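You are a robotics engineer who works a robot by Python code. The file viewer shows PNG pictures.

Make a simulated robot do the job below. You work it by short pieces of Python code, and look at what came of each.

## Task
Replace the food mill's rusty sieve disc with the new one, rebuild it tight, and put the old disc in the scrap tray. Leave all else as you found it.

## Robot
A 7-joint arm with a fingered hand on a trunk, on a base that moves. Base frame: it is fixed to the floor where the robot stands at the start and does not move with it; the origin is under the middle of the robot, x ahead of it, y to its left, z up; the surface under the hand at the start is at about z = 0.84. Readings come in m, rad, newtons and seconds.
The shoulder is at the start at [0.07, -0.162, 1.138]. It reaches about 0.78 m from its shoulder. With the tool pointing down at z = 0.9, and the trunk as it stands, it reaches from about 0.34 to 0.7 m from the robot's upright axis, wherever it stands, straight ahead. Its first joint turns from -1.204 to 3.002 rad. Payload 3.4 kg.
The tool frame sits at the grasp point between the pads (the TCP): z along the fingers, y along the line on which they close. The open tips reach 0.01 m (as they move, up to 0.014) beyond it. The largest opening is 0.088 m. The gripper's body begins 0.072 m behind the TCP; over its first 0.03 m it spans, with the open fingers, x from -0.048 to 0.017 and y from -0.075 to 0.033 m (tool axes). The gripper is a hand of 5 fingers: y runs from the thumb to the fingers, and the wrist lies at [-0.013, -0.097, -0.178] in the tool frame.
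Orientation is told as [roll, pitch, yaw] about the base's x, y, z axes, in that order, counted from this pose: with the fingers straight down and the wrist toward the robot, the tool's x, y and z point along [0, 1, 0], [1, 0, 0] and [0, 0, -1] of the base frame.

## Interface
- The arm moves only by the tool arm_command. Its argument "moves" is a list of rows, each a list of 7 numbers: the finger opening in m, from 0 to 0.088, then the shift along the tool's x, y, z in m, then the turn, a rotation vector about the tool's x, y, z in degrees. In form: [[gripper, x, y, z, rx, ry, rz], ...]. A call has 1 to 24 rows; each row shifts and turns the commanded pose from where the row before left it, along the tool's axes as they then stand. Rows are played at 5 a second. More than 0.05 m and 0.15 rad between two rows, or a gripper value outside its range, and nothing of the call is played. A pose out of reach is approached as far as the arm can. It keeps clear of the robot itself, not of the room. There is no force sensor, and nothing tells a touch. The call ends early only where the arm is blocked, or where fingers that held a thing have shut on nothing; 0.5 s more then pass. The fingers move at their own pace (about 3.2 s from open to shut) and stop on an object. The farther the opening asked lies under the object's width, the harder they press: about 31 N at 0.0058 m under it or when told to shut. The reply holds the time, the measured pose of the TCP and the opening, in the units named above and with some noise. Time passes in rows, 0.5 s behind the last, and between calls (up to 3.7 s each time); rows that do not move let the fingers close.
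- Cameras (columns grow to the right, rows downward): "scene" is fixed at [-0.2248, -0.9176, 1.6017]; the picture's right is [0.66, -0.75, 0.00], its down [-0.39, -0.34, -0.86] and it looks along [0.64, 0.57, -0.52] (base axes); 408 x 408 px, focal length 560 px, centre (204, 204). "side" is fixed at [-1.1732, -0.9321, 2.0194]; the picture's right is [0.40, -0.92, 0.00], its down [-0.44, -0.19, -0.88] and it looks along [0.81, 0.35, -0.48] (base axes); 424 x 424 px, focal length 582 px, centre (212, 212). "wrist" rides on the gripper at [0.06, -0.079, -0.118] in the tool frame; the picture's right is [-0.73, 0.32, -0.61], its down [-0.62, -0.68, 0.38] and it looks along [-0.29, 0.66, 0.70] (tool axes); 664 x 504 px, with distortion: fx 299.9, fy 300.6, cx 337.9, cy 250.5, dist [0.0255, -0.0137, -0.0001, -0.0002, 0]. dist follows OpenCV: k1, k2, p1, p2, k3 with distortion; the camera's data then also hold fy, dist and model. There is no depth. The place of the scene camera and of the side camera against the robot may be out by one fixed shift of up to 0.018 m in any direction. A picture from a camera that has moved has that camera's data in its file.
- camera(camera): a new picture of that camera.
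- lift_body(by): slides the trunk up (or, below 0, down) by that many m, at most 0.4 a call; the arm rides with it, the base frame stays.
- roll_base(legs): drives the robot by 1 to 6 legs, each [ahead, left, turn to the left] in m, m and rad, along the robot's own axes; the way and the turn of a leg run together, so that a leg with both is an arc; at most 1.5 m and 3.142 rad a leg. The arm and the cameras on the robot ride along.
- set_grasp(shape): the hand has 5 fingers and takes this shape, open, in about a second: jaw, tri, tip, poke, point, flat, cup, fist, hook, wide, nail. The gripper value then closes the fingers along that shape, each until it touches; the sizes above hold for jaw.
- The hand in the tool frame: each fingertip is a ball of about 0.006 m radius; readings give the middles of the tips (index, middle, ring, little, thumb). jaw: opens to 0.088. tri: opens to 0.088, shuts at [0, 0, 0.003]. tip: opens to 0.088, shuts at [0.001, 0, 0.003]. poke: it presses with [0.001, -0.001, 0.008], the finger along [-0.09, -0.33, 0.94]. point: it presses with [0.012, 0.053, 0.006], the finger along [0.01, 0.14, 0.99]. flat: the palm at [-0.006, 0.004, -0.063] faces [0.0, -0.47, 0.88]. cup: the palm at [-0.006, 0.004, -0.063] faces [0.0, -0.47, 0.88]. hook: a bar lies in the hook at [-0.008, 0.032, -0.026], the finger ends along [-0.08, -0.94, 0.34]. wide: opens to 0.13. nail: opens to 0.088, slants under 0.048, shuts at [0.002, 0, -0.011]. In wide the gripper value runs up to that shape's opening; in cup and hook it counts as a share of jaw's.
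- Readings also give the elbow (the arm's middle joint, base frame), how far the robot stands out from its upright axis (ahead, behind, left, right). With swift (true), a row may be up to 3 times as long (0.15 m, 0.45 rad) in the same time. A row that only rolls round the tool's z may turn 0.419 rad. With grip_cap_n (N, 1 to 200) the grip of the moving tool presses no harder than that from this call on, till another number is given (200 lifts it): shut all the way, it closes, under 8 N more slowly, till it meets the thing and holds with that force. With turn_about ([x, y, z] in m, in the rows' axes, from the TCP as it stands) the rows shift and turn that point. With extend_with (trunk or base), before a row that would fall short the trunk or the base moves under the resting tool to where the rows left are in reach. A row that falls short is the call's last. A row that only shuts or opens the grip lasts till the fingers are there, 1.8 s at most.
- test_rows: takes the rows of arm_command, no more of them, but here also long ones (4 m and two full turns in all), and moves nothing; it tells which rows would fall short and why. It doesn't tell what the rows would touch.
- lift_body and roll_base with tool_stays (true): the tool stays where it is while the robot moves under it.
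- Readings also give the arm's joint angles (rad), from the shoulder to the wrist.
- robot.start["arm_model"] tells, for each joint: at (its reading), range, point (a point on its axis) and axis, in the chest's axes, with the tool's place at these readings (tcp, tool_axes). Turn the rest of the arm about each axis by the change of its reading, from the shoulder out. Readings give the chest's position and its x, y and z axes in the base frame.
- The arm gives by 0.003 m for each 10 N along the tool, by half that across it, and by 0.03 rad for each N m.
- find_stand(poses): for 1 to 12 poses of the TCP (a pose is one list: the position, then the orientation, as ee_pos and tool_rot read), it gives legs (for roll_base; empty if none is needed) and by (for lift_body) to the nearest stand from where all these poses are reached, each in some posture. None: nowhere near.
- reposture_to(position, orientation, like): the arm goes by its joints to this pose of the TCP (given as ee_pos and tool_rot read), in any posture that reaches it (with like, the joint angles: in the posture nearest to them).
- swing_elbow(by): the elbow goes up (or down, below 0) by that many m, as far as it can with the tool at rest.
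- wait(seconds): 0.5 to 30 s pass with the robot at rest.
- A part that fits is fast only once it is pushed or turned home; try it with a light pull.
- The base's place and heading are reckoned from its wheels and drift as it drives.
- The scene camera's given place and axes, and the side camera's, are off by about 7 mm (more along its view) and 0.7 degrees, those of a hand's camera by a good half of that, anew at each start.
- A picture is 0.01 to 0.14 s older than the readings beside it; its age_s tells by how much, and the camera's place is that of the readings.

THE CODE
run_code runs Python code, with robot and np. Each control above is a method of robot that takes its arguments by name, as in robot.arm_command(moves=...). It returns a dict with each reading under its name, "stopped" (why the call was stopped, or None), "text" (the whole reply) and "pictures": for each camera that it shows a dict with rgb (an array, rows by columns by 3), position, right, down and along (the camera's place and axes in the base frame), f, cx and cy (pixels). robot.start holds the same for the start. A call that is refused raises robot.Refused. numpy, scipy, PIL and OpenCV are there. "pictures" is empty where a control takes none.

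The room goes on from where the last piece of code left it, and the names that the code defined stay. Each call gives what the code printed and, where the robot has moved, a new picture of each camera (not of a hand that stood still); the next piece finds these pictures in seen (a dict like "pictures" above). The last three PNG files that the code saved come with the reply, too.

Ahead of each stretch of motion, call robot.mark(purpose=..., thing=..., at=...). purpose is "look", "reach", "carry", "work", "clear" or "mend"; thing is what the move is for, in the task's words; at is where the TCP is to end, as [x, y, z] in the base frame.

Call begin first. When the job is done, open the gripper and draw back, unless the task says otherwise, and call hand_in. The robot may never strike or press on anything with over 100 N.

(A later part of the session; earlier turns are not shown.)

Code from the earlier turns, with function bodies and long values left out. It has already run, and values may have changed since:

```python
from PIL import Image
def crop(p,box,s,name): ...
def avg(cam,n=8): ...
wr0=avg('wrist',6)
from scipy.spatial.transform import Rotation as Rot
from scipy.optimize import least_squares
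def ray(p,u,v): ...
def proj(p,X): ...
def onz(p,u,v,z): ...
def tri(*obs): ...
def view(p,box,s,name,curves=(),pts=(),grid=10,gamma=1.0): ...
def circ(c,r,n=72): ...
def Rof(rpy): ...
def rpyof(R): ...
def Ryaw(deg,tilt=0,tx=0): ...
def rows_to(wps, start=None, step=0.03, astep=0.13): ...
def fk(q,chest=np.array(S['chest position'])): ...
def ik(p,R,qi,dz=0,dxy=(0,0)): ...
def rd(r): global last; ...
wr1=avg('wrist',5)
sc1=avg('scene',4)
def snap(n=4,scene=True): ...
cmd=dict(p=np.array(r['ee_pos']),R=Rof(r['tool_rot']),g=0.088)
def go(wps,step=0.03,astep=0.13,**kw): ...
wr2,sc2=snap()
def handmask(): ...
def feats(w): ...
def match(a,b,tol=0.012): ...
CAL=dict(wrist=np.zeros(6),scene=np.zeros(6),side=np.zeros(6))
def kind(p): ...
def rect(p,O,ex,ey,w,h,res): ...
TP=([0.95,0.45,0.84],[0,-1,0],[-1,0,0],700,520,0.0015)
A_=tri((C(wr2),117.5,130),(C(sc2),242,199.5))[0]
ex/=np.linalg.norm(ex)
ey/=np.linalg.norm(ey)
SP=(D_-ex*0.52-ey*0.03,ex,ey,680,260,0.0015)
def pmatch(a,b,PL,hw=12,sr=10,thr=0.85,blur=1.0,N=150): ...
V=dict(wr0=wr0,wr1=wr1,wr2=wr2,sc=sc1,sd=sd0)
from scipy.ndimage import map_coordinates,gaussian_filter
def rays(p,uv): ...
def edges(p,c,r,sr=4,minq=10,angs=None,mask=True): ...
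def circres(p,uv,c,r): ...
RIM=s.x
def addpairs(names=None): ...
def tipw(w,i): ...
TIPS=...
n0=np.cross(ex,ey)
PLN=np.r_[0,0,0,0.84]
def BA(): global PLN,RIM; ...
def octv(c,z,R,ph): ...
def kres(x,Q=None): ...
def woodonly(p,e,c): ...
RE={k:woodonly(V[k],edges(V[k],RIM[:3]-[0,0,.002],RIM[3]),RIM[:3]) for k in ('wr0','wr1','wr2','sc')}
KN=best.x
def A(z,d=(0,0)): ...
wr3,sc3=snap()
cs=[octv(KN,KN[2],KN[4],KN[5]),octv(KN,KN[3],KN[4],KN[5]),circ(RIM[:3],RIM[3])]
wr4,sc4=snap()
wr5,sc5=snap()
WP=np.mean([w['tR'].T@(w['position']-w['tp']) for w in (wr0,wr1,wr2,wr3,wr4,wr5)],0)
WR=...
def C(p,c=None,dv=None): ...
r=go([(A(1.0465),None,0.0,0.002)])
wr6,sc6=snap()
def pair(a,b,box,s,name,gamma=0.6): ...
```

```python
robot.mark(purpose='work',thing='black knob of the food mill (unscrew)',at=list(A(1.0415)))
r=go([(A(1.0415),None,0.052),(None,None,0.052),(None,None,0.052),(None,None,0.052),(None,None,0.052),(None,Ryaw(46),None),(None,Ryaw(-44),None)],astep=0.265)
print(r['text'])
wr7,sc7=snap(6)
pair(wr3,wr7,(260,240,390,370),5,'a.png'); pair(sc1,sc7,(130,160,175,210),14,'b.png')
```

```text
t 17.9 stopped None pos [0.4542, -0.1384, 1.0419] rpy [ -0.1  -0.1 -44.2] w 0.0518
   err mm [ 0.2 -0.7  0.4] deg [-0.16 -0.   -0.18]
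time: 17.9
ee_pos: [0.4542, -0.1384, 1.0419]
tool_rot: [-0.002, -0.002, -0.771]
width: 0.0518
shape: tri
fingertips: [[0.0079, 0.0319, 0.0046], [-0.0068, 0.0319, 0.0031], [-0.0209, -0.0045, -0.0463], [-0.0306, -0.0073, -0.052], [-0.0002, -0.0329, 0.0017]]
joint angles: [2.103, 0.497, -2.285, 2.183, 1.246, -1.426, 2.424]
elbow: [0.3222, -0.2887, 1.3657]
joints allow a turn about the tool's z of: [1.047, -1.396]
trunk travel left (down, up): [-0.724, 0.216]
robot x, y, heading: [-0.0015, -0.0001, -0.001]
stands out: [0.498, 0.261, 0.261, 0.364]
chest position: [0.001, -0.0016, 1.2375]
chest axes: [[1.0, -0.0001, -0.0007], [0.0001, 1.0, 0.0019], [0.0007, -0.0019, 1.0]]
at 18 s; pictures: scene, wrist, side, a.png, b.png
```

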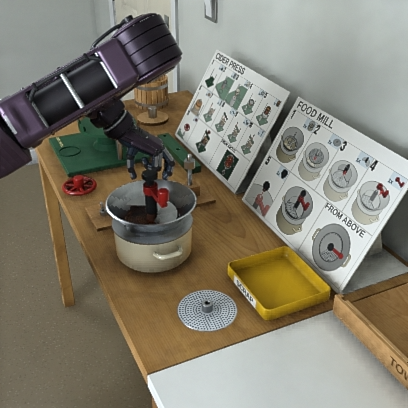

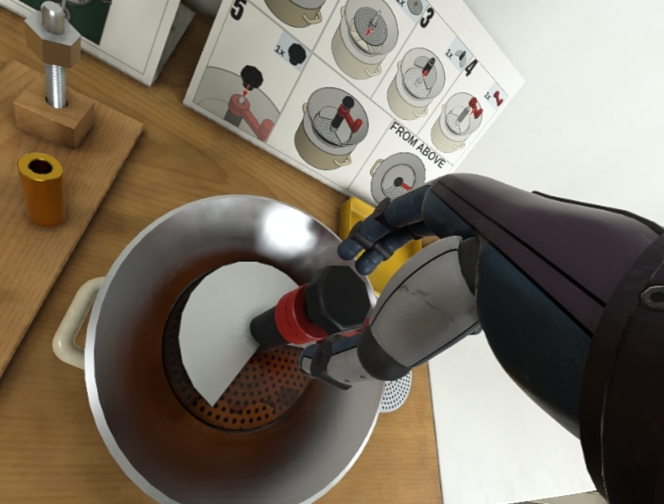

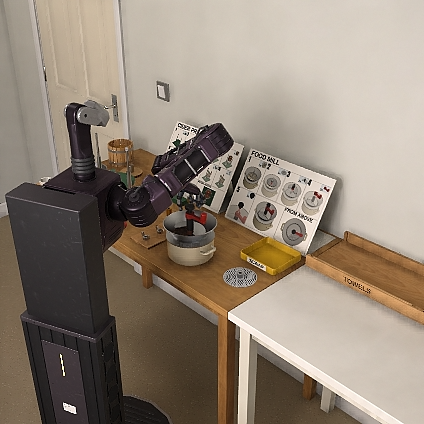

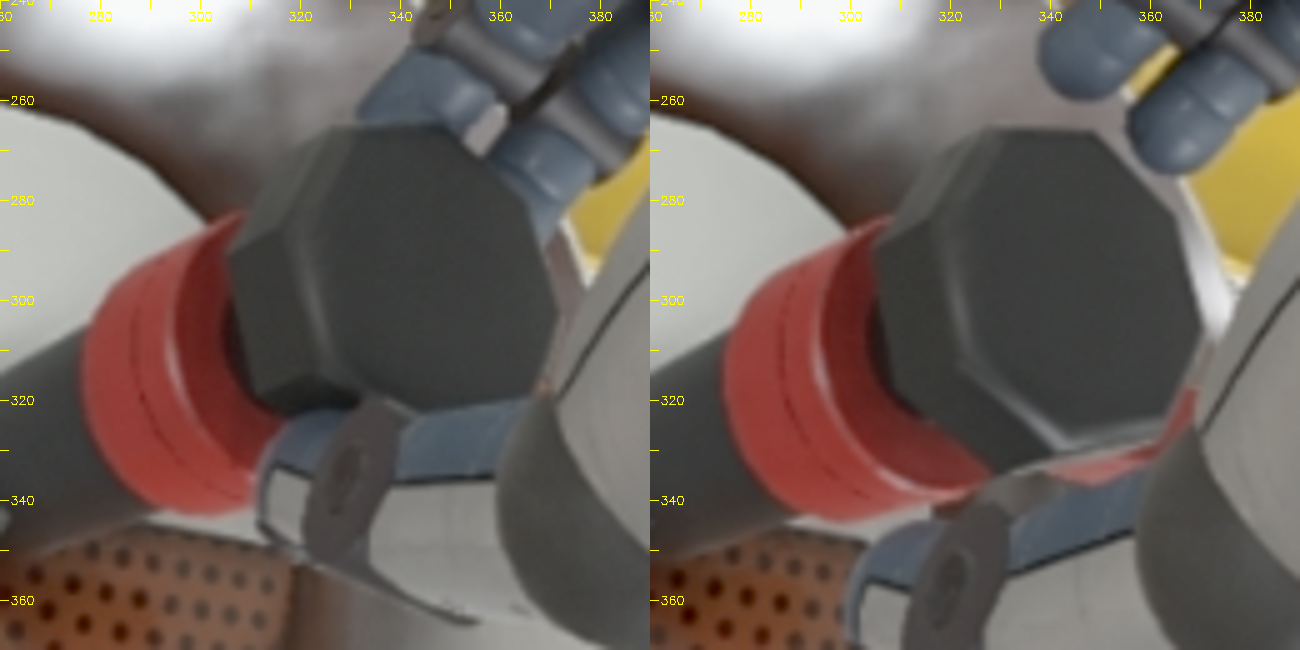

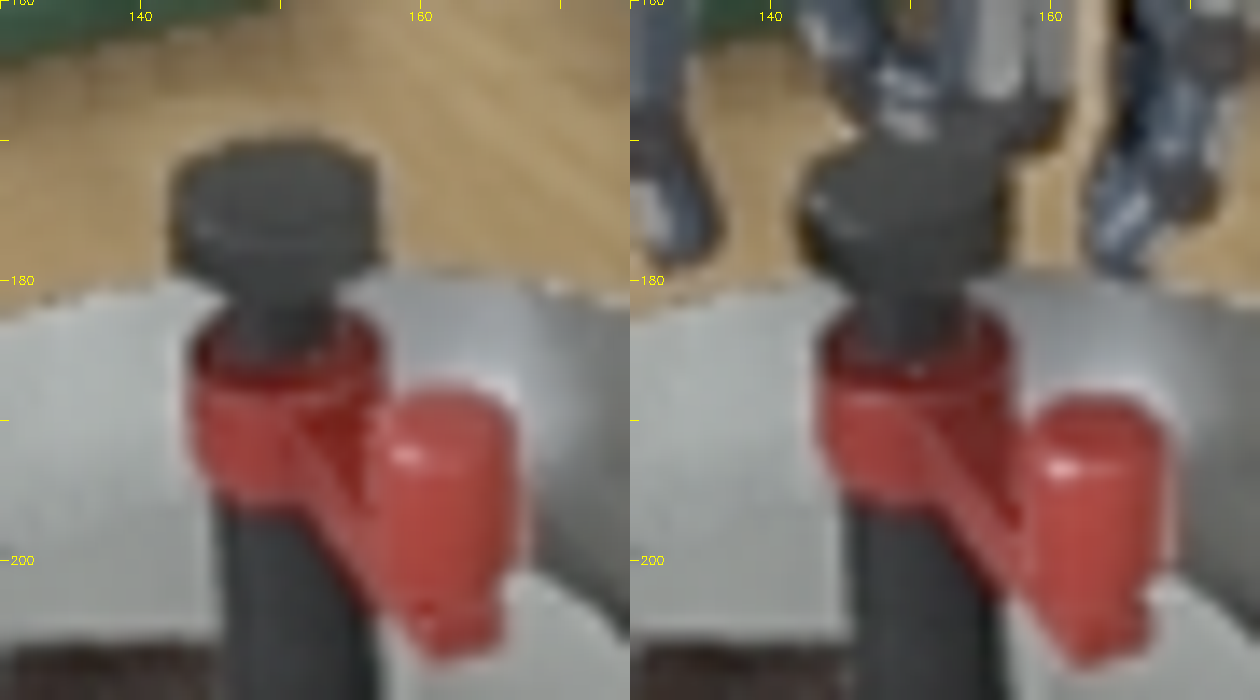

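```python
def shift(a,b,box,mask=None):
    x0,y0,x1,y1=box; ga=gaussian_filter(np.sqrt(a['rgb'].astype(float)),(0.8,0.8,0)); gb=gaussian_filter(np.sqrt(b['rgb'].astype(float)),(0.8,0.8,0))
    Y,X=np.mgrid[y0:y1,x0:x1]; T=ga[y0:y1,x0:x1]
    def f(x): return (np.stack([map_coordinates(gb[...,k],[Y+x[1],X+x[0]],order=1) for k in range(3)],-1)*x[2]-T).ravel()
    return least_squares(f,[0.1,0.1,1],diff_step=None,loss='soft_l1',f_scale=0.3).x[:2]
print('hub',shift(wr3,wr7,(272,295,297,340)),'knob left',shift(wr3,wr7,(302,262,328,281)),'knob neck',shift(wr3,wr7,(301,286,314,318)))
q=C(wr7); print(proj(q,A(1.034))-proj(q,A(1.033)), proj(q,A(1.019))-proj(q,A(1.018)))
print('scene hub',shift(sc1,sc7,(141,187,150,198)),'knob',shift(sc1,sc7,(141,169,147,183)),proj(C(sc1),A(1.034))-proj(C(sc1),A(1.033)))
```

```text
hub [-1.3089  0.6991] knob left [-0.293   0.3789] knob neck [-1.1141  0.7327]
[[ 1.1198 -0.4844]] [[ 0.9873 -0.4275]]
scene hub [-0.0979 -0.207 ] knob [-0.316  -0.0336] [[-0.0241 -0.4126]]
at 18 s; pictures: none, as the robot has not moved
```

```python
r=go([(None,None,0.0),(A(1.0425),Ryaw(46),0.0),(A(1.0435),Ryaw(136),0.0),(A(1.0470),None,0.0)],astep=0.23)
print(r['fingertips'],r['joint angles'])
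wr8,sc8=snap()
pair(wr6,wr8,(260,240,390,370),5,'a.png'); pair(sc6,sc8,(130,160,175,210),14,'b.png')
```

```text
t 22.5 stopped None pos [0.4529, -0.138, 1.0436] rpy [ -0.2  -0.5 135.7] w 0.022
   err mm [-1.1 -0.3 -3.4] deg [ 0.48  0.17 -0.27]
[[0.0081, 0.0185, 0.0043], [-0.0093, 0.0193, 0.0021], [-0.0212, -0.0039, -0.0548], [-0.0313, -0.0043, -0.0587], [0.0011, -0.0208, 0.0025]] [1.827, 0.686, -2.046, 1.473, 2.466, -1.398, -1.819]
at 22 s; pictures: scene, wrist, side, a.png, b.png
```

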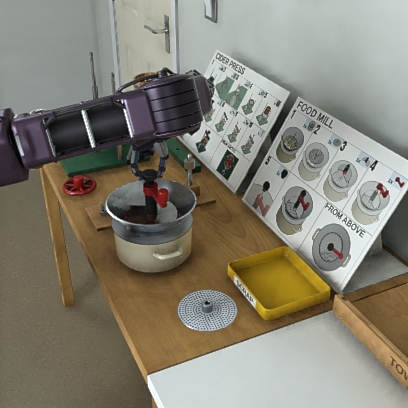

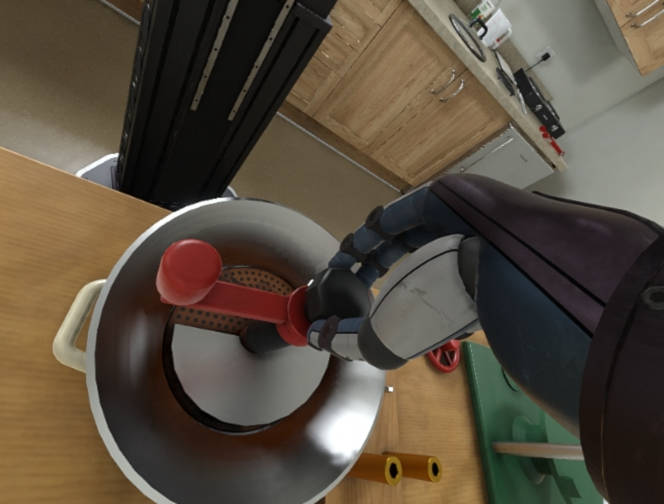

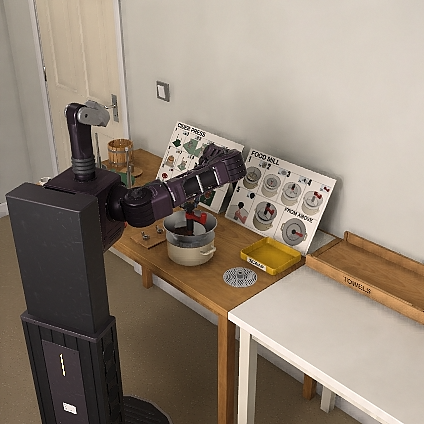

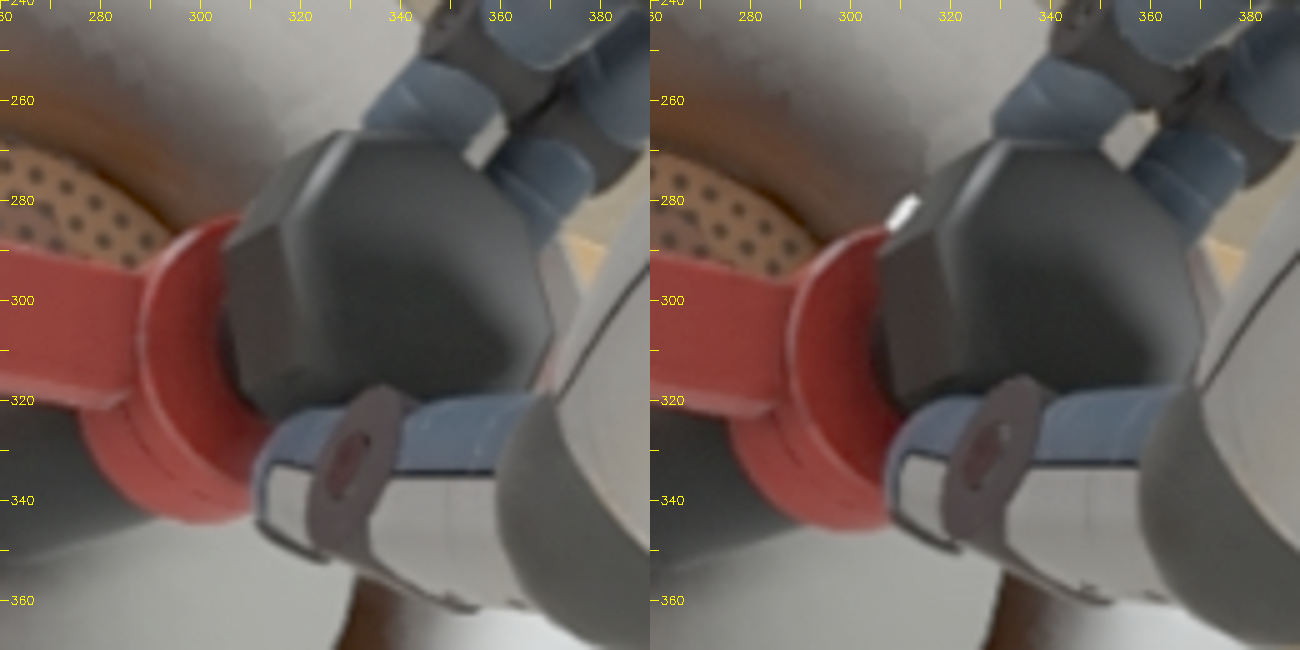

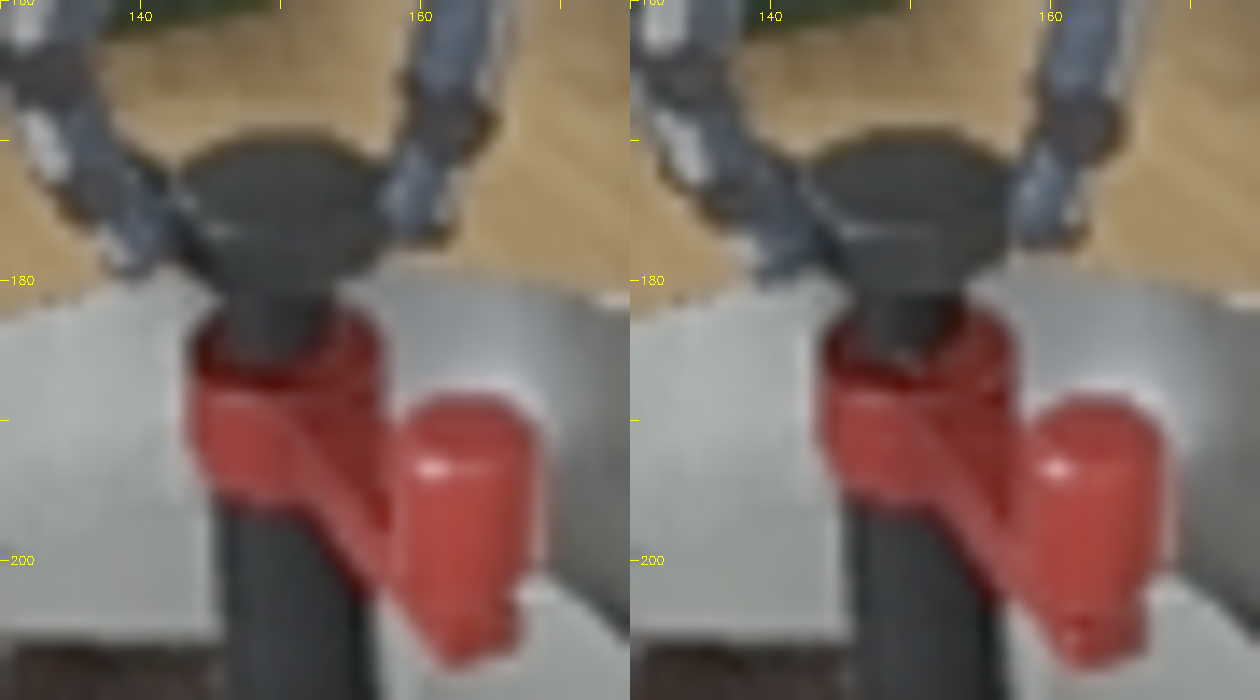

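```python
print('hub',shift(wr6,wr8,(270,280,296,345)),'knob',shift(wr6,wr8,(314,270,332,312)))
NS=2
def unscrew():
    global NS
    z=1.0412+0.00065*NS
    robot.mark(purpose='work',thing='black knob of the food mill (unscrew)',at=list(A(z+0.005)))
    go([(A(z),None,0.052),(None,None,0.052),(None,None,0.052),(None,None,0.052),(None,Ryaw(46),None),(None,Ryaw(-44),None)],astep=0.265)
    w,s=snap()
    r=go([(None,None,0.0),(A(z+0.001),Ryaw(46),0.0),(A(z+0.002),Ryaw(136),0.0),(A(z+0.005),None,0.0)],astep=0.23); NS+=1
    print(r['fingertips'])
    return w,s
wr9,sc9=unscrew(); wr10,sc10=snap()
print('hub',shift(wr7,wr9,(272,295,297,340)),'knob',shift(wr7,wr9,(312,268,350,325)))
pair(wr7,wr9,(260,240,390,370),5,'a.png'); pair(wr8,wr10,(260,240,390,370),5,'b.png')
```

```text
hub [-0.2916  1.8335] knob [0.9356 1.8014]
t 26.1 stopped None pos [0.4535, -0.1372, 1.0428] rpy [  0.2  -0.1 -43.9] w 0.052
   err mm [-0.5  0.5  0.3] deg [ 0.09 -0.24  0.05]
t 30.9 stopped None pos [0.4539, -0.1378, 1.0439] rpy [ -0.1   0.  135.7] w 0.0223
   err mm [-0.1 -0.1 -3.6] deg [ 0.08 -0.08 -0.32]
[[0.008, 0.0185, 0.0028], [-0.0062, 0.019, 0.0025], [-0.0207, -0.004, -0.0549], [-0.0314, -0.0049, -0.0588], [0.0021, -0.021, 0.0033]]
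hub [2.7426 0.0105] knob [2.8563 0.0517]
at 31 s; pictures: scene, wrist, side, a.png, b.png
```

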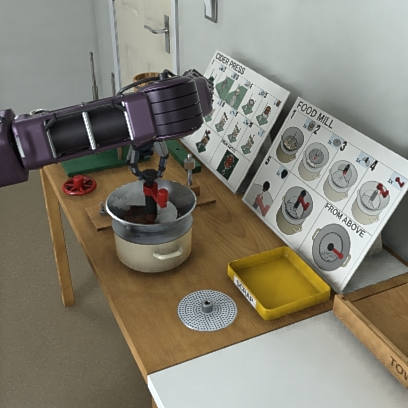

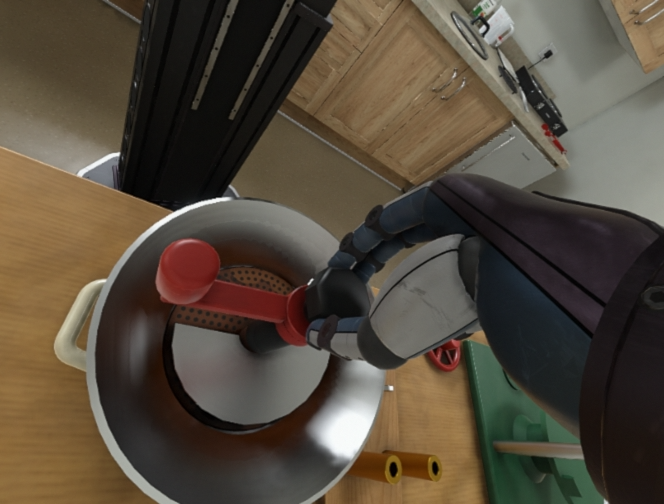

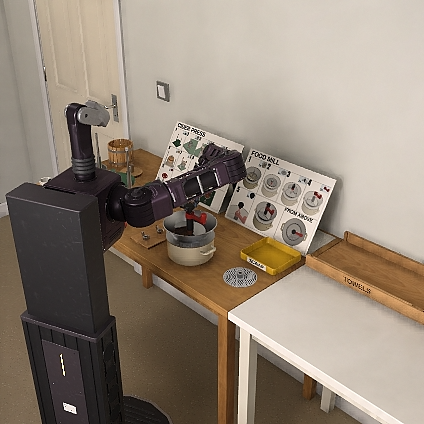

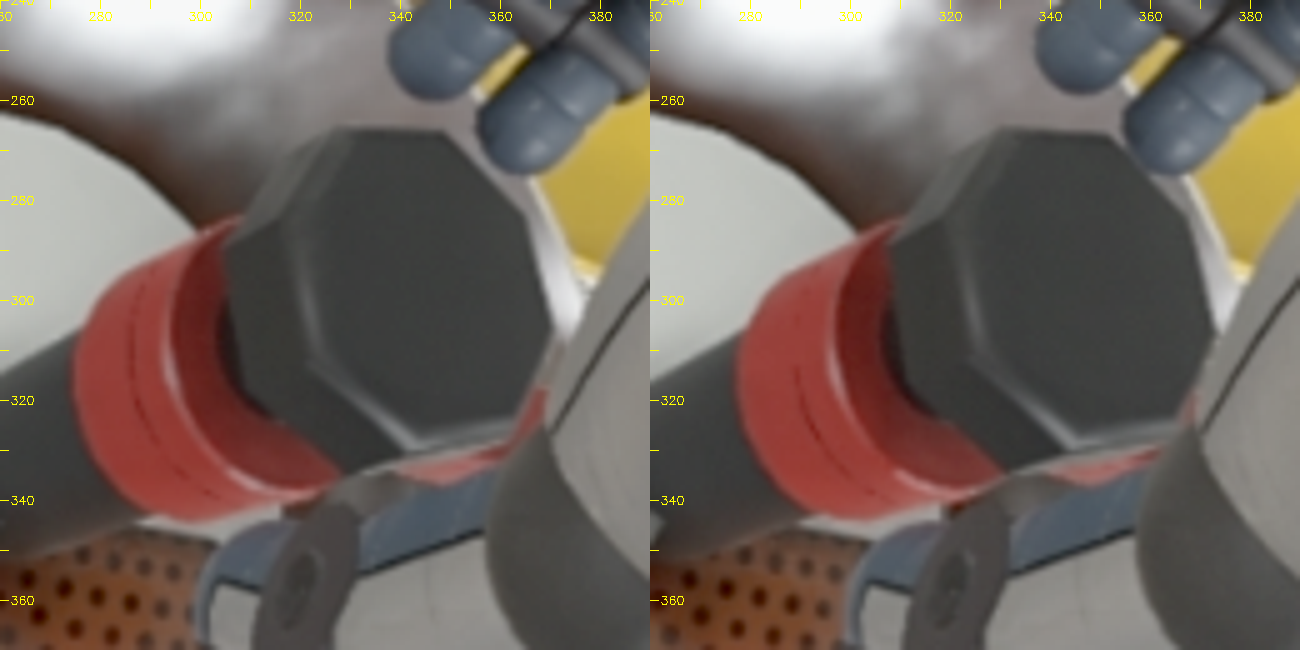

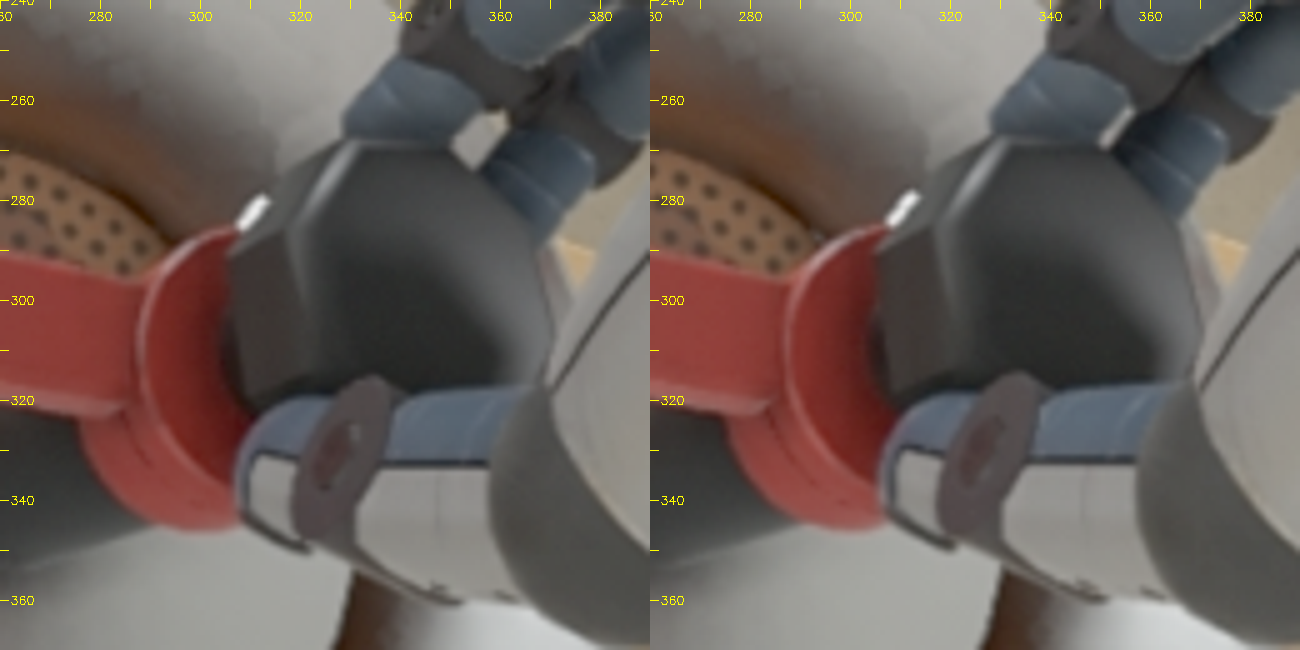

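```python
for nm,(a,b) in dict(s3_7=(wr3,wr7),s7_9=(wr7,wr9)).items():
    print(nm,'hub',shift(a,b,(272,295,297,340)),'knob',shift(a,b,(302,262,328,281)),'disc',shift(a,b,(235,365,290,415)),'blade tip',shift(a,b,(200,385,228,408)),'shaft foot',shift(a,b,(246,310,268,340)),'pot handle',shift(a,b,(50,275,95,370)))
for nm,(a,b) in dict(s5_6=(wr5,wr6),s6_8=(wr6,wr8),s8_10=(wr8,wr10)).items():
    print(nm,'hub',shift(a,b,(270,280,296,345)),'knob',shift(a,b,(314,270,332,312)),'disc',shift(a,b,(222,266,270,280)),'blade',shift(a,b,(168,315,200,345)),'shaft foot',shift(a,b,(238,330,280,356)),'pot handle',shift(a,b,(50,275,95,370)))
for s in (sc3,sc5,sc6,sc7,sc8,sc9,sc10):
    print('scene hub',shift(sc1,s,(141,187,149,198)),'shaft foot',shift(sc1,s,(144,208,158,220)),'knob top',shift(sc1,s,(145,166,155,173)),'pot',shift(sc1,s,(150,245,190,275)),'rim',shift(sc1,s,(175,180,200,220)))
ims=[]
for s in (sc1,sc5,sc6,sc8,sc10,sc7,sc9):
    view(C(s),(138,164,162,200),8,'t.png',gamma=0.5,grid=0); ims.append(np.array(Image.open('t.png')))
Image.fromarray(np.hstack(ims)).save('t.png')
view(wr9,(185,25,325,150),7,'a.png',grid=0)
view(wr4,(310,20,460,170),7,'b.png',grid=0)
```

```text
s3_7 hub [-1.3089  0.6991] knob [-0.293   0.3789] disc [-1.4657  0.755 ] blade tip [-1.7748  1.5665] shaft foot [-2.1153  1.1624] pot handle [-1.8806  1.4685]
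s7_9 hub [2.7426 0.0105] knob [2.3258 0.4156] disc [ 2.5351 -0.0218] blade tip [ 3.1837 -0.7651] shaft foot [2.7972 0.1867] pot handle [ 5.791  -0.3333]
s5_6 hub [0.733  1.1435] knob [0.2019 1.5432] disc [0.7425 1.2271] blade [1.3033 1.4027] shaft foot [0.8236 0.8911] pot handle [1.9263 1.6813]
s6_8 hub [-0.2916  1.8335] knob [0.9356 1.8014] disc [-1.1291  1.5084] blade [-0.7946  1.8224] shaft foot [-0.7592  1.633 ] pot handle [-1.751  2.254]
s8_10 hub [-0.4503 -0.5534] knob [-0.2823 -0.673 ] disc [ 0.1241 -0.4771] blade [ 0.3684 -0.6516] shaft foot [-0.0007 -0.7265] pot handle [ 0.9798 -0.636 ]
scene hub [0.0198 0.1015] shaft foot [ 0.     -0.0839] knob top [0.2406 0.4519] pot [0.0028 0.0007] rim [ 0.008  -0.0111]
scene hub [-0.0721  0.001 ] shaft foot [-0.116  -0.1146] knob top [ 0.1569 -0.4213] pot [-0.038  -0.0049] rim [-0.0485  0.0275]
scene hub [-0.066   0.0013] shaft foot [-0.1202 -0.085 ] knob top [ 0.1831 -0.4205] pot [-0.0374 -0.    ] rim [-0.0487  0.03  ]
scene hub [-0.1001 -0.2361] shaft foot [-0.1004 -0.1926] knob top [0.1733 1.1316] pot [ 0.0146 -0.0056] rim [-0.033   0.0121]
scene hub [-0.0847 -0.1489] shaft foot [-0.1109 -0.1997] knob top [-0.2394 -0.5694] pot [-0.0021 -0.0058] rim [-0.0477  0.02  ]
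scene hub [-0.0791 -0.3309] shaft foot [-0.1189 -0.2198] knob top [-1.8927  0.7898] pot [0.0038 0.0092] rim [-0.0369  0.0085]
scene hub [-0.0683 -0.2837] shaft foot [-0.144  -0.2008] knob top [-0.2257 -0.7306] pot [-0.0398 -0.0055] rim [-0.0562  0.032 ]
at 31 s; pictures: t.png, a.png, b.png
```

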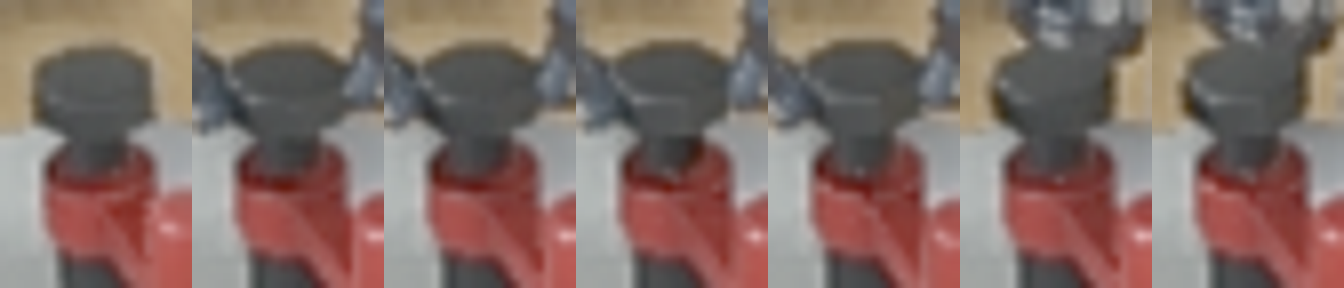

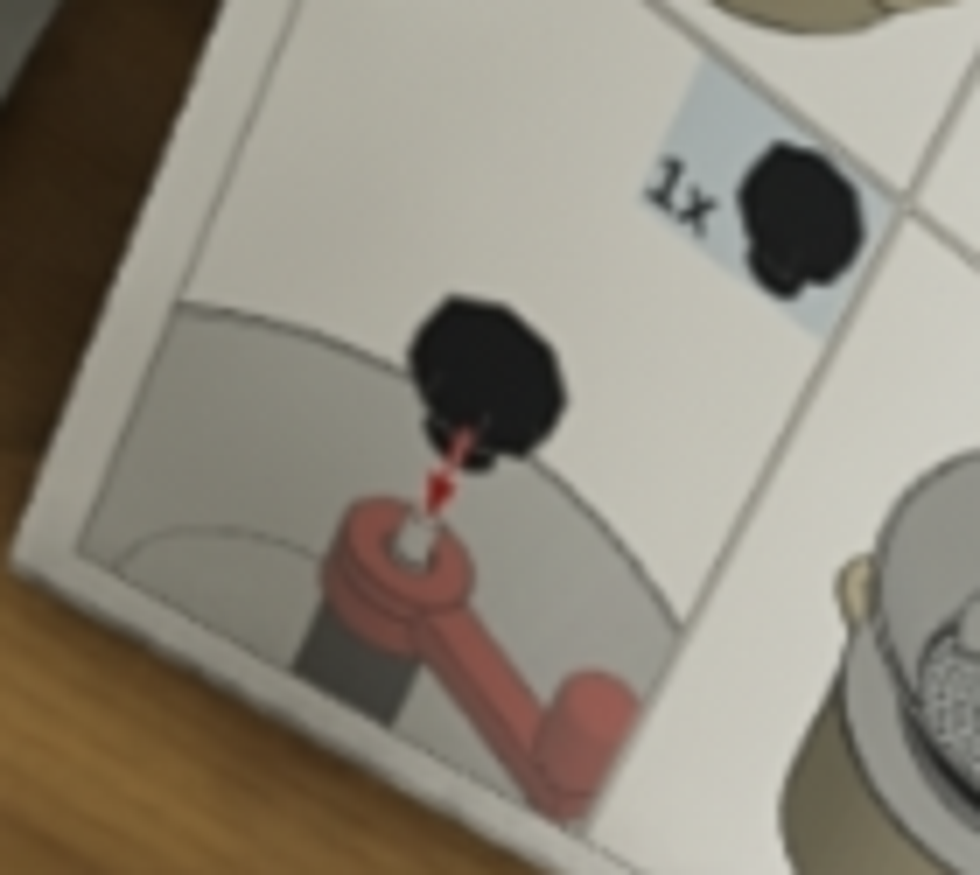

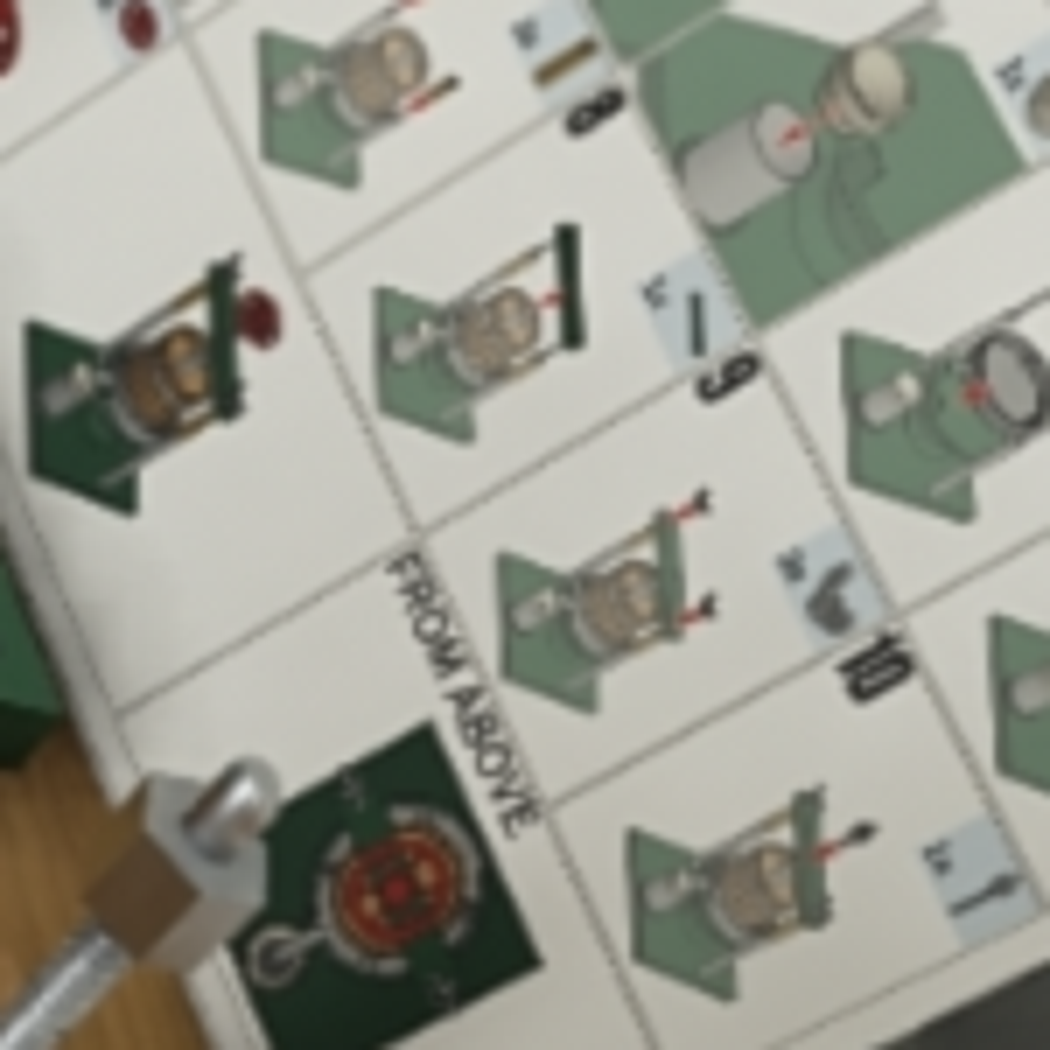

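```python
V.update(wr3=wr3,wr4=wr4,wr5=wr5,wr7=wr7,wr8=wr8,wr9=wr9,wr10=wr10)
PMS={};PMT={}
def addp(a,b):
    PMS[a,b]=np.array(pmatch(V[a],V[b],SP,blur=1.3,sr=12,N=50)); PMT[a,b]=np.array(pmatch(V[a],V[b],TP,thr=0.9,blur=1.3,N=50))
for a,b in [('wr0','wr1'),('wr0','sc'),('wr1','sc'),('wr2','sc'),('sc','sd'),('wr2','wr3'),('wr3','wr7'),('wr7','wr9'),('wr3','wr9'),('wr4','wr0'),('wr4','wr1'),('wr4','sc'),('wr3','sc'),('wr9','sc'),('wr4','wr2'),('wr4','wr3'),('wr1','wr3')]: addp(a,b)
for k in ('wr0','wr1','wr2','wr3','wr4','wr5','wr7','wr8','wr9','wr10','sc'):
    RE[k]=woodonly(V[k],edges(V[k],RIM[:3],RIM[3],sr=3.5),RIM[:3])
print({k:len(v) for k,v in RE.items()})
TIPS+= [('wr7',tipw(wr7,0),(347,250.7),0.3),('wr7',tipw(wr7,1),(364.7,265.6),0.3)]
def BA():
    global RIM,PLN
    W=[k for k in V if 'tp' in V[k]]
    def f(x,rep=False):
        cal=dict(wrist=x[:6],scene=x[6:12],side=x[12:18]); dv=dict(zip(W,x[26:].reshape(-1,6))); Q={k:C(v,cal[kind(v)],dv.get(k)) for k,v in V.items()}; out={}
        n=n0+x[22]*ex+x[23]*ey; d0=n@A_+x[24]
        for (a,b),m in PMS.items():
            if len(m)==0: continue
            d=rays(Q[a],m[:,0]); X=Q[a]['position']+d*((d0-n@Q[a]['position'])/(d@n))[:,None]; out['S',a,b]=(proj(Q[b],X)-m[:,1]).ravel()
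        for (a,b),m in PMT.items():
            if len(m)==0 or np.linalg.norm(Q[a]['position']-Q[b]['position'])<0.02: continue
            d=rays(Q[a],m[:,0]); X=Q[a]['position']+d*((x[25]-Q[a]['position'][2])/d[:,2])[:,None]; u=proj(Q[b],X); tg=proj(Q[b],X+d*1e-3)-u; tg/=np.linalg.norm(tg,axis=1)[:,None]; e=u-m[:,1]
            out['T',a,b]=e[:,0]*tg[:,1]-e[:,1]*tg[:,0]
        for k,e in RE.items():
            if len(e): out['R',k]=circres(Q[k],e,x[18:21],x[21])*0.6
        out['tips']=np.concatenate([(proj(C(V[k],cal[kind(V[k])],np.zeros(6)),X)[0]-uv)*w for k,X,uv,w in TIPS])
        out['prior']=np.r_[x[:3]/0.005,x[3:6]/0.008,x[6:9]/0.015,x[9:12]/0.013,x[12:15]/0.015,x[15:18]/0.013,(x[25]-0.84)*100,(x[26:].reshape(-1,6)/[.0005,.0005,.0005,.002,.002,.002]).ravel()]*0.3
        if rep: return out
        return np.concatenate(list(out.values()))
    x0=np.r_[CAL['wrist'],CAL['scene'],CAL['side'],RIM,PLN,np.concatenate([V[k].get('dv',np.zeros(6)) for k in W])]
    s=least_squares(f,x0,loss='soft_l1',f_scale=0.5,x_scale=0.001,max_nfev=15); s=least_squares(f,s.x,loss='cauchy',f_scale=0.8,x_scale=0.001,max_nfev=10); x=s.x
    CAL.update(wrist=x[:6],scene=x[6:12],side=x[12:18]); RIM=x[18:22]; PLN=x[22:26]
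    for k,d in zip(W,x[26:].reshape(-1,6)): V[k]['dv']=d; print(k,(d*1000).round(1))
    sd=np.sqrt(np.diag(np.linalg.inv(s.jac.T@s.jac+1e-6*np.eye(len(x)))))*0.3
    print(CAL,'\nrim',RIM,PLN,'\nsd',sd[:6],sd[18:22]); o=f(x,True)
    print({k:round(float(np.median(abs(v))),2) for k,v in o.items() if len(v)>8}); print(o['tips'].round(1))
BA()
# knob height from the same picture features, each carried through its own refined camera
base=np.array([343.5,295.5])
s37=shift(wr3,wr7,(318,260,352,272)); 
for nm,w,uv in (('wr3',wr3,base),('wr7',wr7,base+shift(wr3,wr7,(304,262,345,315))),('wr9',wr9,base+shift(wr3,wr9,(304,262,345,315)))):
    s=least_squares(lambda z:proj(C(w),[*RIM[:2],z[0]])[0]-uv,[1.04]); print(nm,uv,s.x,s.fun)
```

```text
{'wr0': 11, 'wr1': 38, 'wr2': 52, 'sc': 50, 'wr3': 36, 'wr4': 63, 'wr5': 37, 'wr7': 58, 'wr8': 36, 'wr9': 60, 'wr10': 34}
wr0 [ 0.1 -0.3  0.3 -1.7  0.4 -1.4]
wr1 [-0.5  0.1 -0.5 -0.9  0.9 -0.7]
wr2 [ 0.5 -1.  -0.1  3.1 -1.9  1. ]
wr3 [-0.9 -0.1 -1.4  1.2 -0.4  0.8]
wr4 [ 0.3 -0.   0.3 -1.2 -0.4 -0.7]
wr5 [0.6 0.2 0.3 1.7 1.5 0. ]
wr7 [-0.7  0.   0.5 -0.8 -2.1  0. ]
wr8 [ 0.9 -0.   0.1  0.5 -0.3 -0. ]
wr9 [ 0.2  0.5  0.1  0.5 -0.1  0.4]
wr10 [ 0.   0.1  0.2  0.1 -0.5  0. ]
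{'wrist': array([-0.0046,  0.0054, -0.0011,  0.011 , -0.0079, -0.0042]), 'scene': array([-0.0127,  0.0053, -0.0122, -0.0051, -0.0079, -0.0068]), 'side': array([-0.0066,  0.0083, -0.0053, -0.0026,  0.0014,  0.0022])} 
rim [ 0.4543 -0.1378  0.9777  0.0981] [-0.0068 -0.0177  0.005   0.8401] 
sd [0.0004 0.0004 0.0005 0.0021 0.0016 0.0023] [0.0002 0.0002 0.0004 0.0003]
{('S', 'wr0', 'wr1'): 0.03, ('S', 'wr0', 'sc'): 0.06, ('S', 'wr1', 'sc'): 0.06, ('S', 'wr2', 'sc'): 0.07, ('S', 'sc', 'sd'): 0.04, ('S', 'wr2', 'wr3'): 0.04, ('S', 'wr3', 'wr7'): 0.03, ('S', 'wr7', 'wr9'): 0.03, ('S', 'wr3', 'wr9'): 0.04, ('S', 'wr4', 'wr0'): 0.03, ('S', 'wr4', 'wr1'): 0.04, ('S', 'wr4', 'sc'): 0.06, ('S', 'wr3', 'sc'): 0.07, ('S', 'wr9', 'sc'): 0.07, ('S', 'wr4', 'wr2'): 0.07, ('T', 'wr0', 'wr1'): 0.1, ('R', 'wr0'): 0.19, ('R', 'wr1'): 0.1, ('R', 'wr2'): 0.06, ('R', 'sc'): 0.22, ('R', 'wr3'): 0.09, ('R', 'wr4'): 0.07, ('R', 'wr5'): 0.1, ('R', 'wr7'): 0.11, ('R', 'wr8'): 0.08, ('R', 'wr9'): 0.1, ('R', 'wr10'): 0.06, 'tips': 0.2, 'prior': 0.12}
[-0.1  0.1 -0.4 -0.6  0.6 -0.8  0.6 -0.3 -0.  -0.1 -0.6 -0.1 -0.1 -0.2]
wr3 [343.5 295.5] [1.0432] [0.2813 0.611 ]
wr7 [342.5973 296.7313] [1.0438] [-0.0297 -0.0643]
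wr9 [345.2792 297.016 ] [1.0443] [-0.1711 -0.3688]
at 31 s; pictures: none, as the robot has not moved
```

```python
AXY=np.array([0.4542,-0.1378]); US=[]
for i in range(3):
    w,s=unscrew(); w2,s2=snap(); US.append((w,s,w2,s2))
    lag=cmd['p'][2]-last['ee_pos'][2]; print('stroke',NS,'lag',lag,'knob top',shift(sc1,s2,(145,166,155,173)),'hub',shift(sc1,s2,(141,187,149,198)),'pot',shift(sc1,s2,(150,245,190,275)))
    if lag<0.0018 or last['stopped']: break
pair(wr9,w,(260,240,390,370),5,'a.png'); pair(sc10,s2,(130,160,175,210),14,'b.png')
```

```text
t 35.2 stopped None pos [0.4529, -0.1368, 1.0417] rpy [  0.2  -0.1 -43.9] w 0.0527
   err mm [-1.3  1.  -1.4] deg [ 0.09 -0.24  0.11]
t 39.9 stopped None pos [0.4548, -0.1366, 1.0436] rpy [ -0.2  -0.1 135.4] w 0.023
   err mm [ 0.6  1.2 -4.5] deg [ 0.2  -0.12 -0.55]
[[0.0094, 0.0191, 0.0024], [-0.0069, 0.0195, 0.0029], [-0.0207, -0.0044, -0.0551], [-0.0305, -0.006, -0.0597], [0.0037, -0.0216, 0.0018]]
stroke 4 lag 0.00454999999999961 knob top [-0.4292 -0.8694] hub [-0.0561 -0.2629] pot [-0.0072 -0.0109]
t 43.8 stopped None pos [0.4527, -0.1364, 1.0431] rpy [  0.2  -0.1 -43.9] w 0.0518
   err mm [-1.5  1.4 -0.7] deg [ 0.04 -0.2   0.05]
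t 48.7 stopped None pos [0.4546, -0.1373, 1.0432] rpy [ -0.3  -0.1 135.9] w 0.0238
   err mm [ 0.4  0.5 -5.6] deg [ 0.33 -0.16 -0.09]
[[0.0076, 0.0202, 0.0028], [-0.0068, 0.0213, 0.0033], [-0.0216, -0.0041, -0.055], [-0.0315, -0.0053, -0.0588], [0.002, -0.0197, 0.0022]]
stroke 5 lag 0.005599999999999827 knob top [ 0.0086 -1.2512] hub [-0.0982 -0.2677] pot [-0.     -0.0093]
t 52.5 stopped None pos [0.4532, -0.1366, 1.0426] rpy [  0.1   0.1 -43.9] w 0.0513
   err mm [-1.   1.2 -1.8] deg [0.16 0.   0.05]
t 57.4 stopped None pos [0.4538, -0.1398, 1.0439] rpy [ -0.2  -0.1 136. ] w 0.0242
   err mm [-0.4 -2.  -5.5] deg [ 0.24 -0.08  0.02]
[[0.0086, 0.0205, 0.0029], [-0.0078, 0.0216, 0.0036], [-0.0207, -0.003, -0.0551], [-0.0312, -0.0054, -0.0591], [0.0006, -0.0188, 0.0022]]
stroke 6 lag 0.005549999999999722 knob top [-0.3391 -1.5092] hub [-0.1036 -0.3281] pot [ 0.0134 -0.033 ]
at 57 s; pictures: scene, wrist, side, a.png, b.png
```

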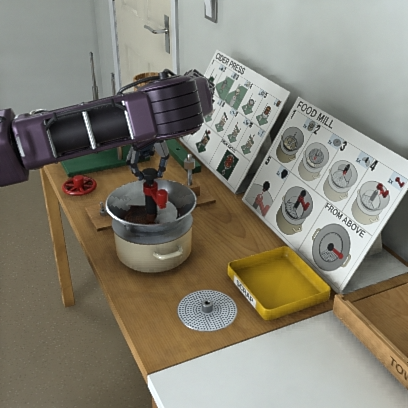

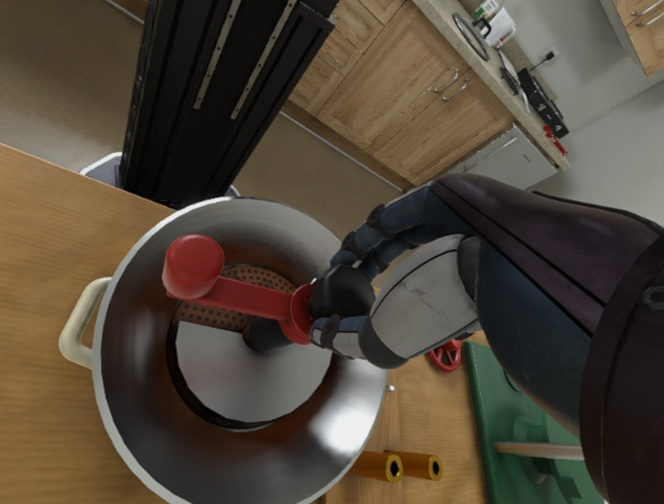

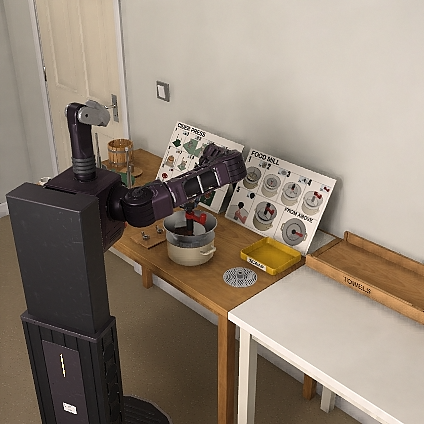

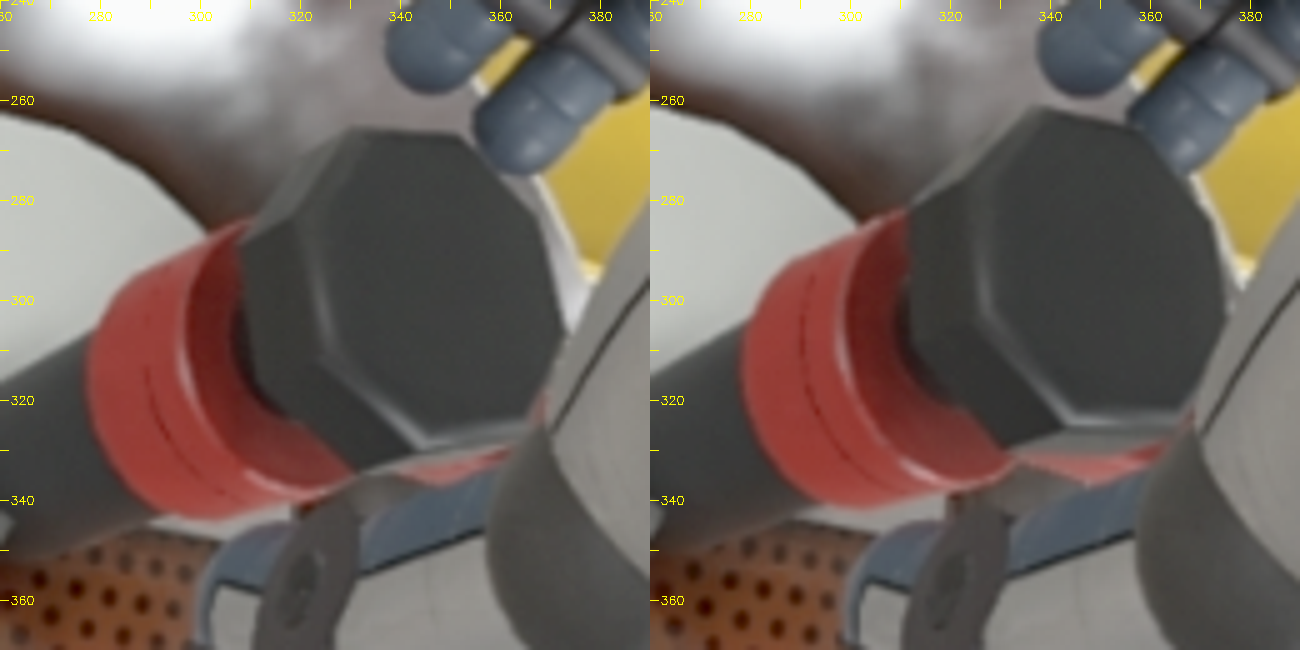

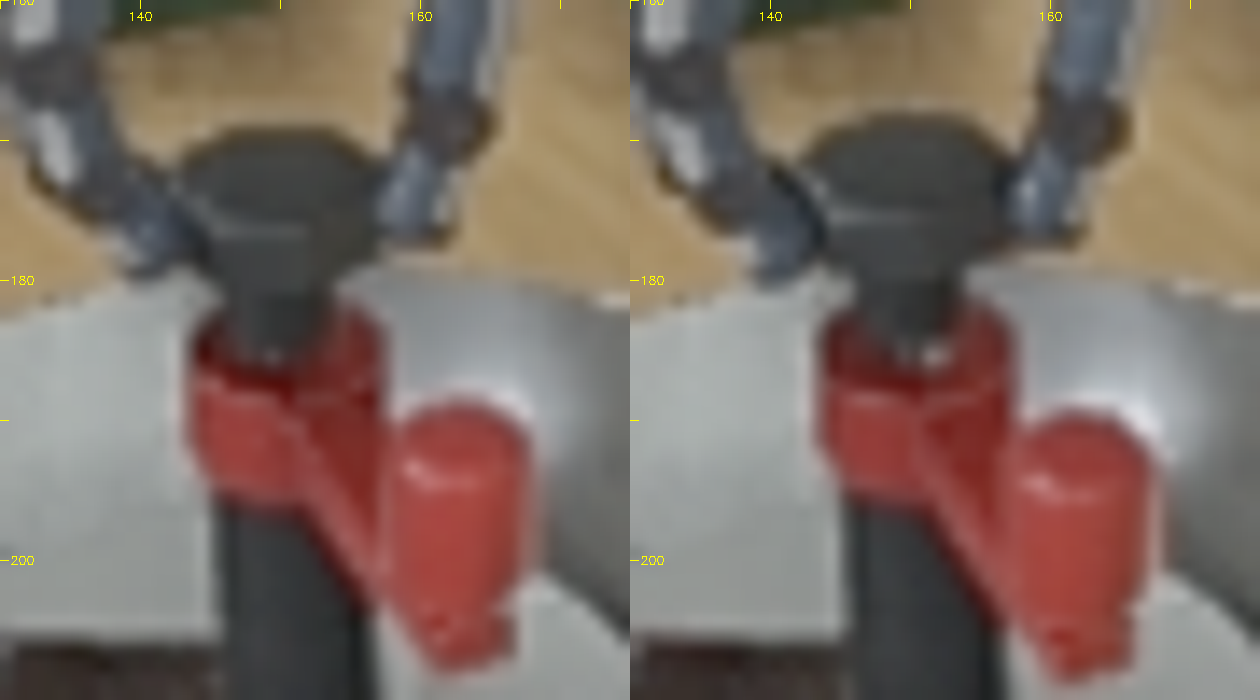

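```python
def sync(k=0.7):
    cmd['p']=cmd['p']+k*(np.array(last['ee_pos'])-cmd['p'])
    cmd['R']=Rot.from_rotvec(0.4*Rot.from_matrix(Rof(last['tool_rot'])@cmd['R'].T).as_rotvec()).as_matrix()@cmd['R']
def unscrew():
    global NS
    z=1.0412+0.000625*NS
    robot.mark(purpose='work',thing='black knob of the food mill (unscrew)',at=list(A(z+0.004)))
    r=go([(A(z),None,0.052),(None,None,0.052),(None,None,0.052),(None,None,0.052),(None,Ryaw(46),None),(None,Ryaw(-46),None)],astep=0.27)
    print(r['joint angles']); w,s=snap(); sync()
    r=go([(A(z),Ryaw(-46),0.04),(None,None,0.0),(A(z+0.002),Ryaw(44),0.0),(A(z+0.0045),Ryaw(134),0.0)],astep=0.23); NS+=1
    print(r['fingertips'],r['joint angles'])
    return w,s
def loop(n):
    for i in range(n):
        w,s=unscrew(); w2,s2=snap(); US.append((w,s,w2,s2))
        lag=cmd['p'][2]-last['ee_pos'][2]; kt=shift(sc10,s2,(145,165,155,177))
        print('STROKE',NS,'lag',lag,'knob top',kt,'expected',-0.257*(NS-3),'pot',shift(sc1,s2,(150,245,190,275)))
        if lag<0.0016 or last['stopped'] or abs(kt[1]+0.257*(NS-3))>0.6: break
    pair(wr9,w,(260,240,390,370),5,'a.png'); pair(sc10,s2,(130,160,175,210),14,'b.png')
loop(3)
```

```text
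t 61.3 stopped None pos [0.4539, -0.1369, 1.042] rpy [  0.3   0.2 -46.1] w 0.0536
   err mm [-0.3  0.9 -2.9] deg [ 0.32 -0.09 -0.07]
[2.11, 0.478, -2.297, 2.173, 1.271, -1.414, 2.457]
t 66.2 stopped None pos [0.456, -0.1392, 1.0451] rpy [  0.1  -0.1 133.8] w 0.0234
   err mm [ 1.8 -1.4 -4.3] deg [ 0.    0.08 -0.21]
[[0.007, 0.0215, 0.0033], [-0.0086, 0.0213, 0.003], [-0.0215, -0.0044, -0.0547], [-0.0313, -0.005, -0.0587], [0.0012, -0.0185, 0.0018]] [1.805, 0.702, -2.0, 1.477, 2.435, -1.401, -1.768]
STROKE 7 lag 0.004349999999999854 knob top [ 0.38 -1.  ] expected -1.028 pot [-0.     -0.0301]
t 69.9 stopped None pos [0.4536, -0.1363, 1.0463] rpy [  0.1  -0.5 -46.1] w 0.052
   err mm [-0.6  1.5  0.7] deg [-0.29 -0.36 -0.07]
[2.124, 0.478, -2.295, 2.176, 1.278, -1.421, 2.45]
t 74.5 stopped None pos [0.4538, -0.1392, 1.0474] rpy [ -0.2  -0.5 134.1] w 0.0239
   err mm [-0.4 -1.4 -2.7] deg [0.49 0.23 0.07]
[[0.007, 0.0201, 0.003], [-0.0085, 0.019, 0.003], [-0.021, -0.0041, -0.0547], [-0.031, -0.0049, -0.0593], [-0.0005, -0.0192, 0.002]] [1.819, 0.698, -2.023, 1.477, 2.456, -1.396, -1.784]
STROKE 8 lag 0.002674999999999761 knob top [ 0.2976 -1.2628] expected -1.2850000000000001 pot [-0.     -0.0319]
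t 78.4 stopped None pos [0.4538, -0.1382, 1.0463] rpy [  0.1   0.1 -45.8] w 0.0526
   err mm [-0.4 -0.4  0.1] deg [ 0.16 -0.    0.16]
[2.166, 0.452, -2.347, 2.175, 1.299, -1.363, 2.452]
t 83.7 stopped None pos [0.455, -0.138, 1.0503] rpy [  0.3  -0.3 134.1] w 0.024
   err mm [ 0.8 -0.2 -0.4] deg [0.05 0.44 0.13]
[[0.0076, 0.0193, 0.0034], [-0.0081, 0.0183, 0.0035], [-0.021, -0.0044, -0.055], [-0.0304, -0.0044, -0.0598], [0.0009, -0.021, 0.002]] [1.826, 0.693, -2.023, 1.468, 2.459, -1.41, -1.78]
STROKE 9 lag 0.0003999999999997339 knob top [ 1.2031 -3.    ] expected -1.542 pot [-0.0264 -0.0264]
at 84 s; pictures: scene, wrist, side, a.png, b.png
```

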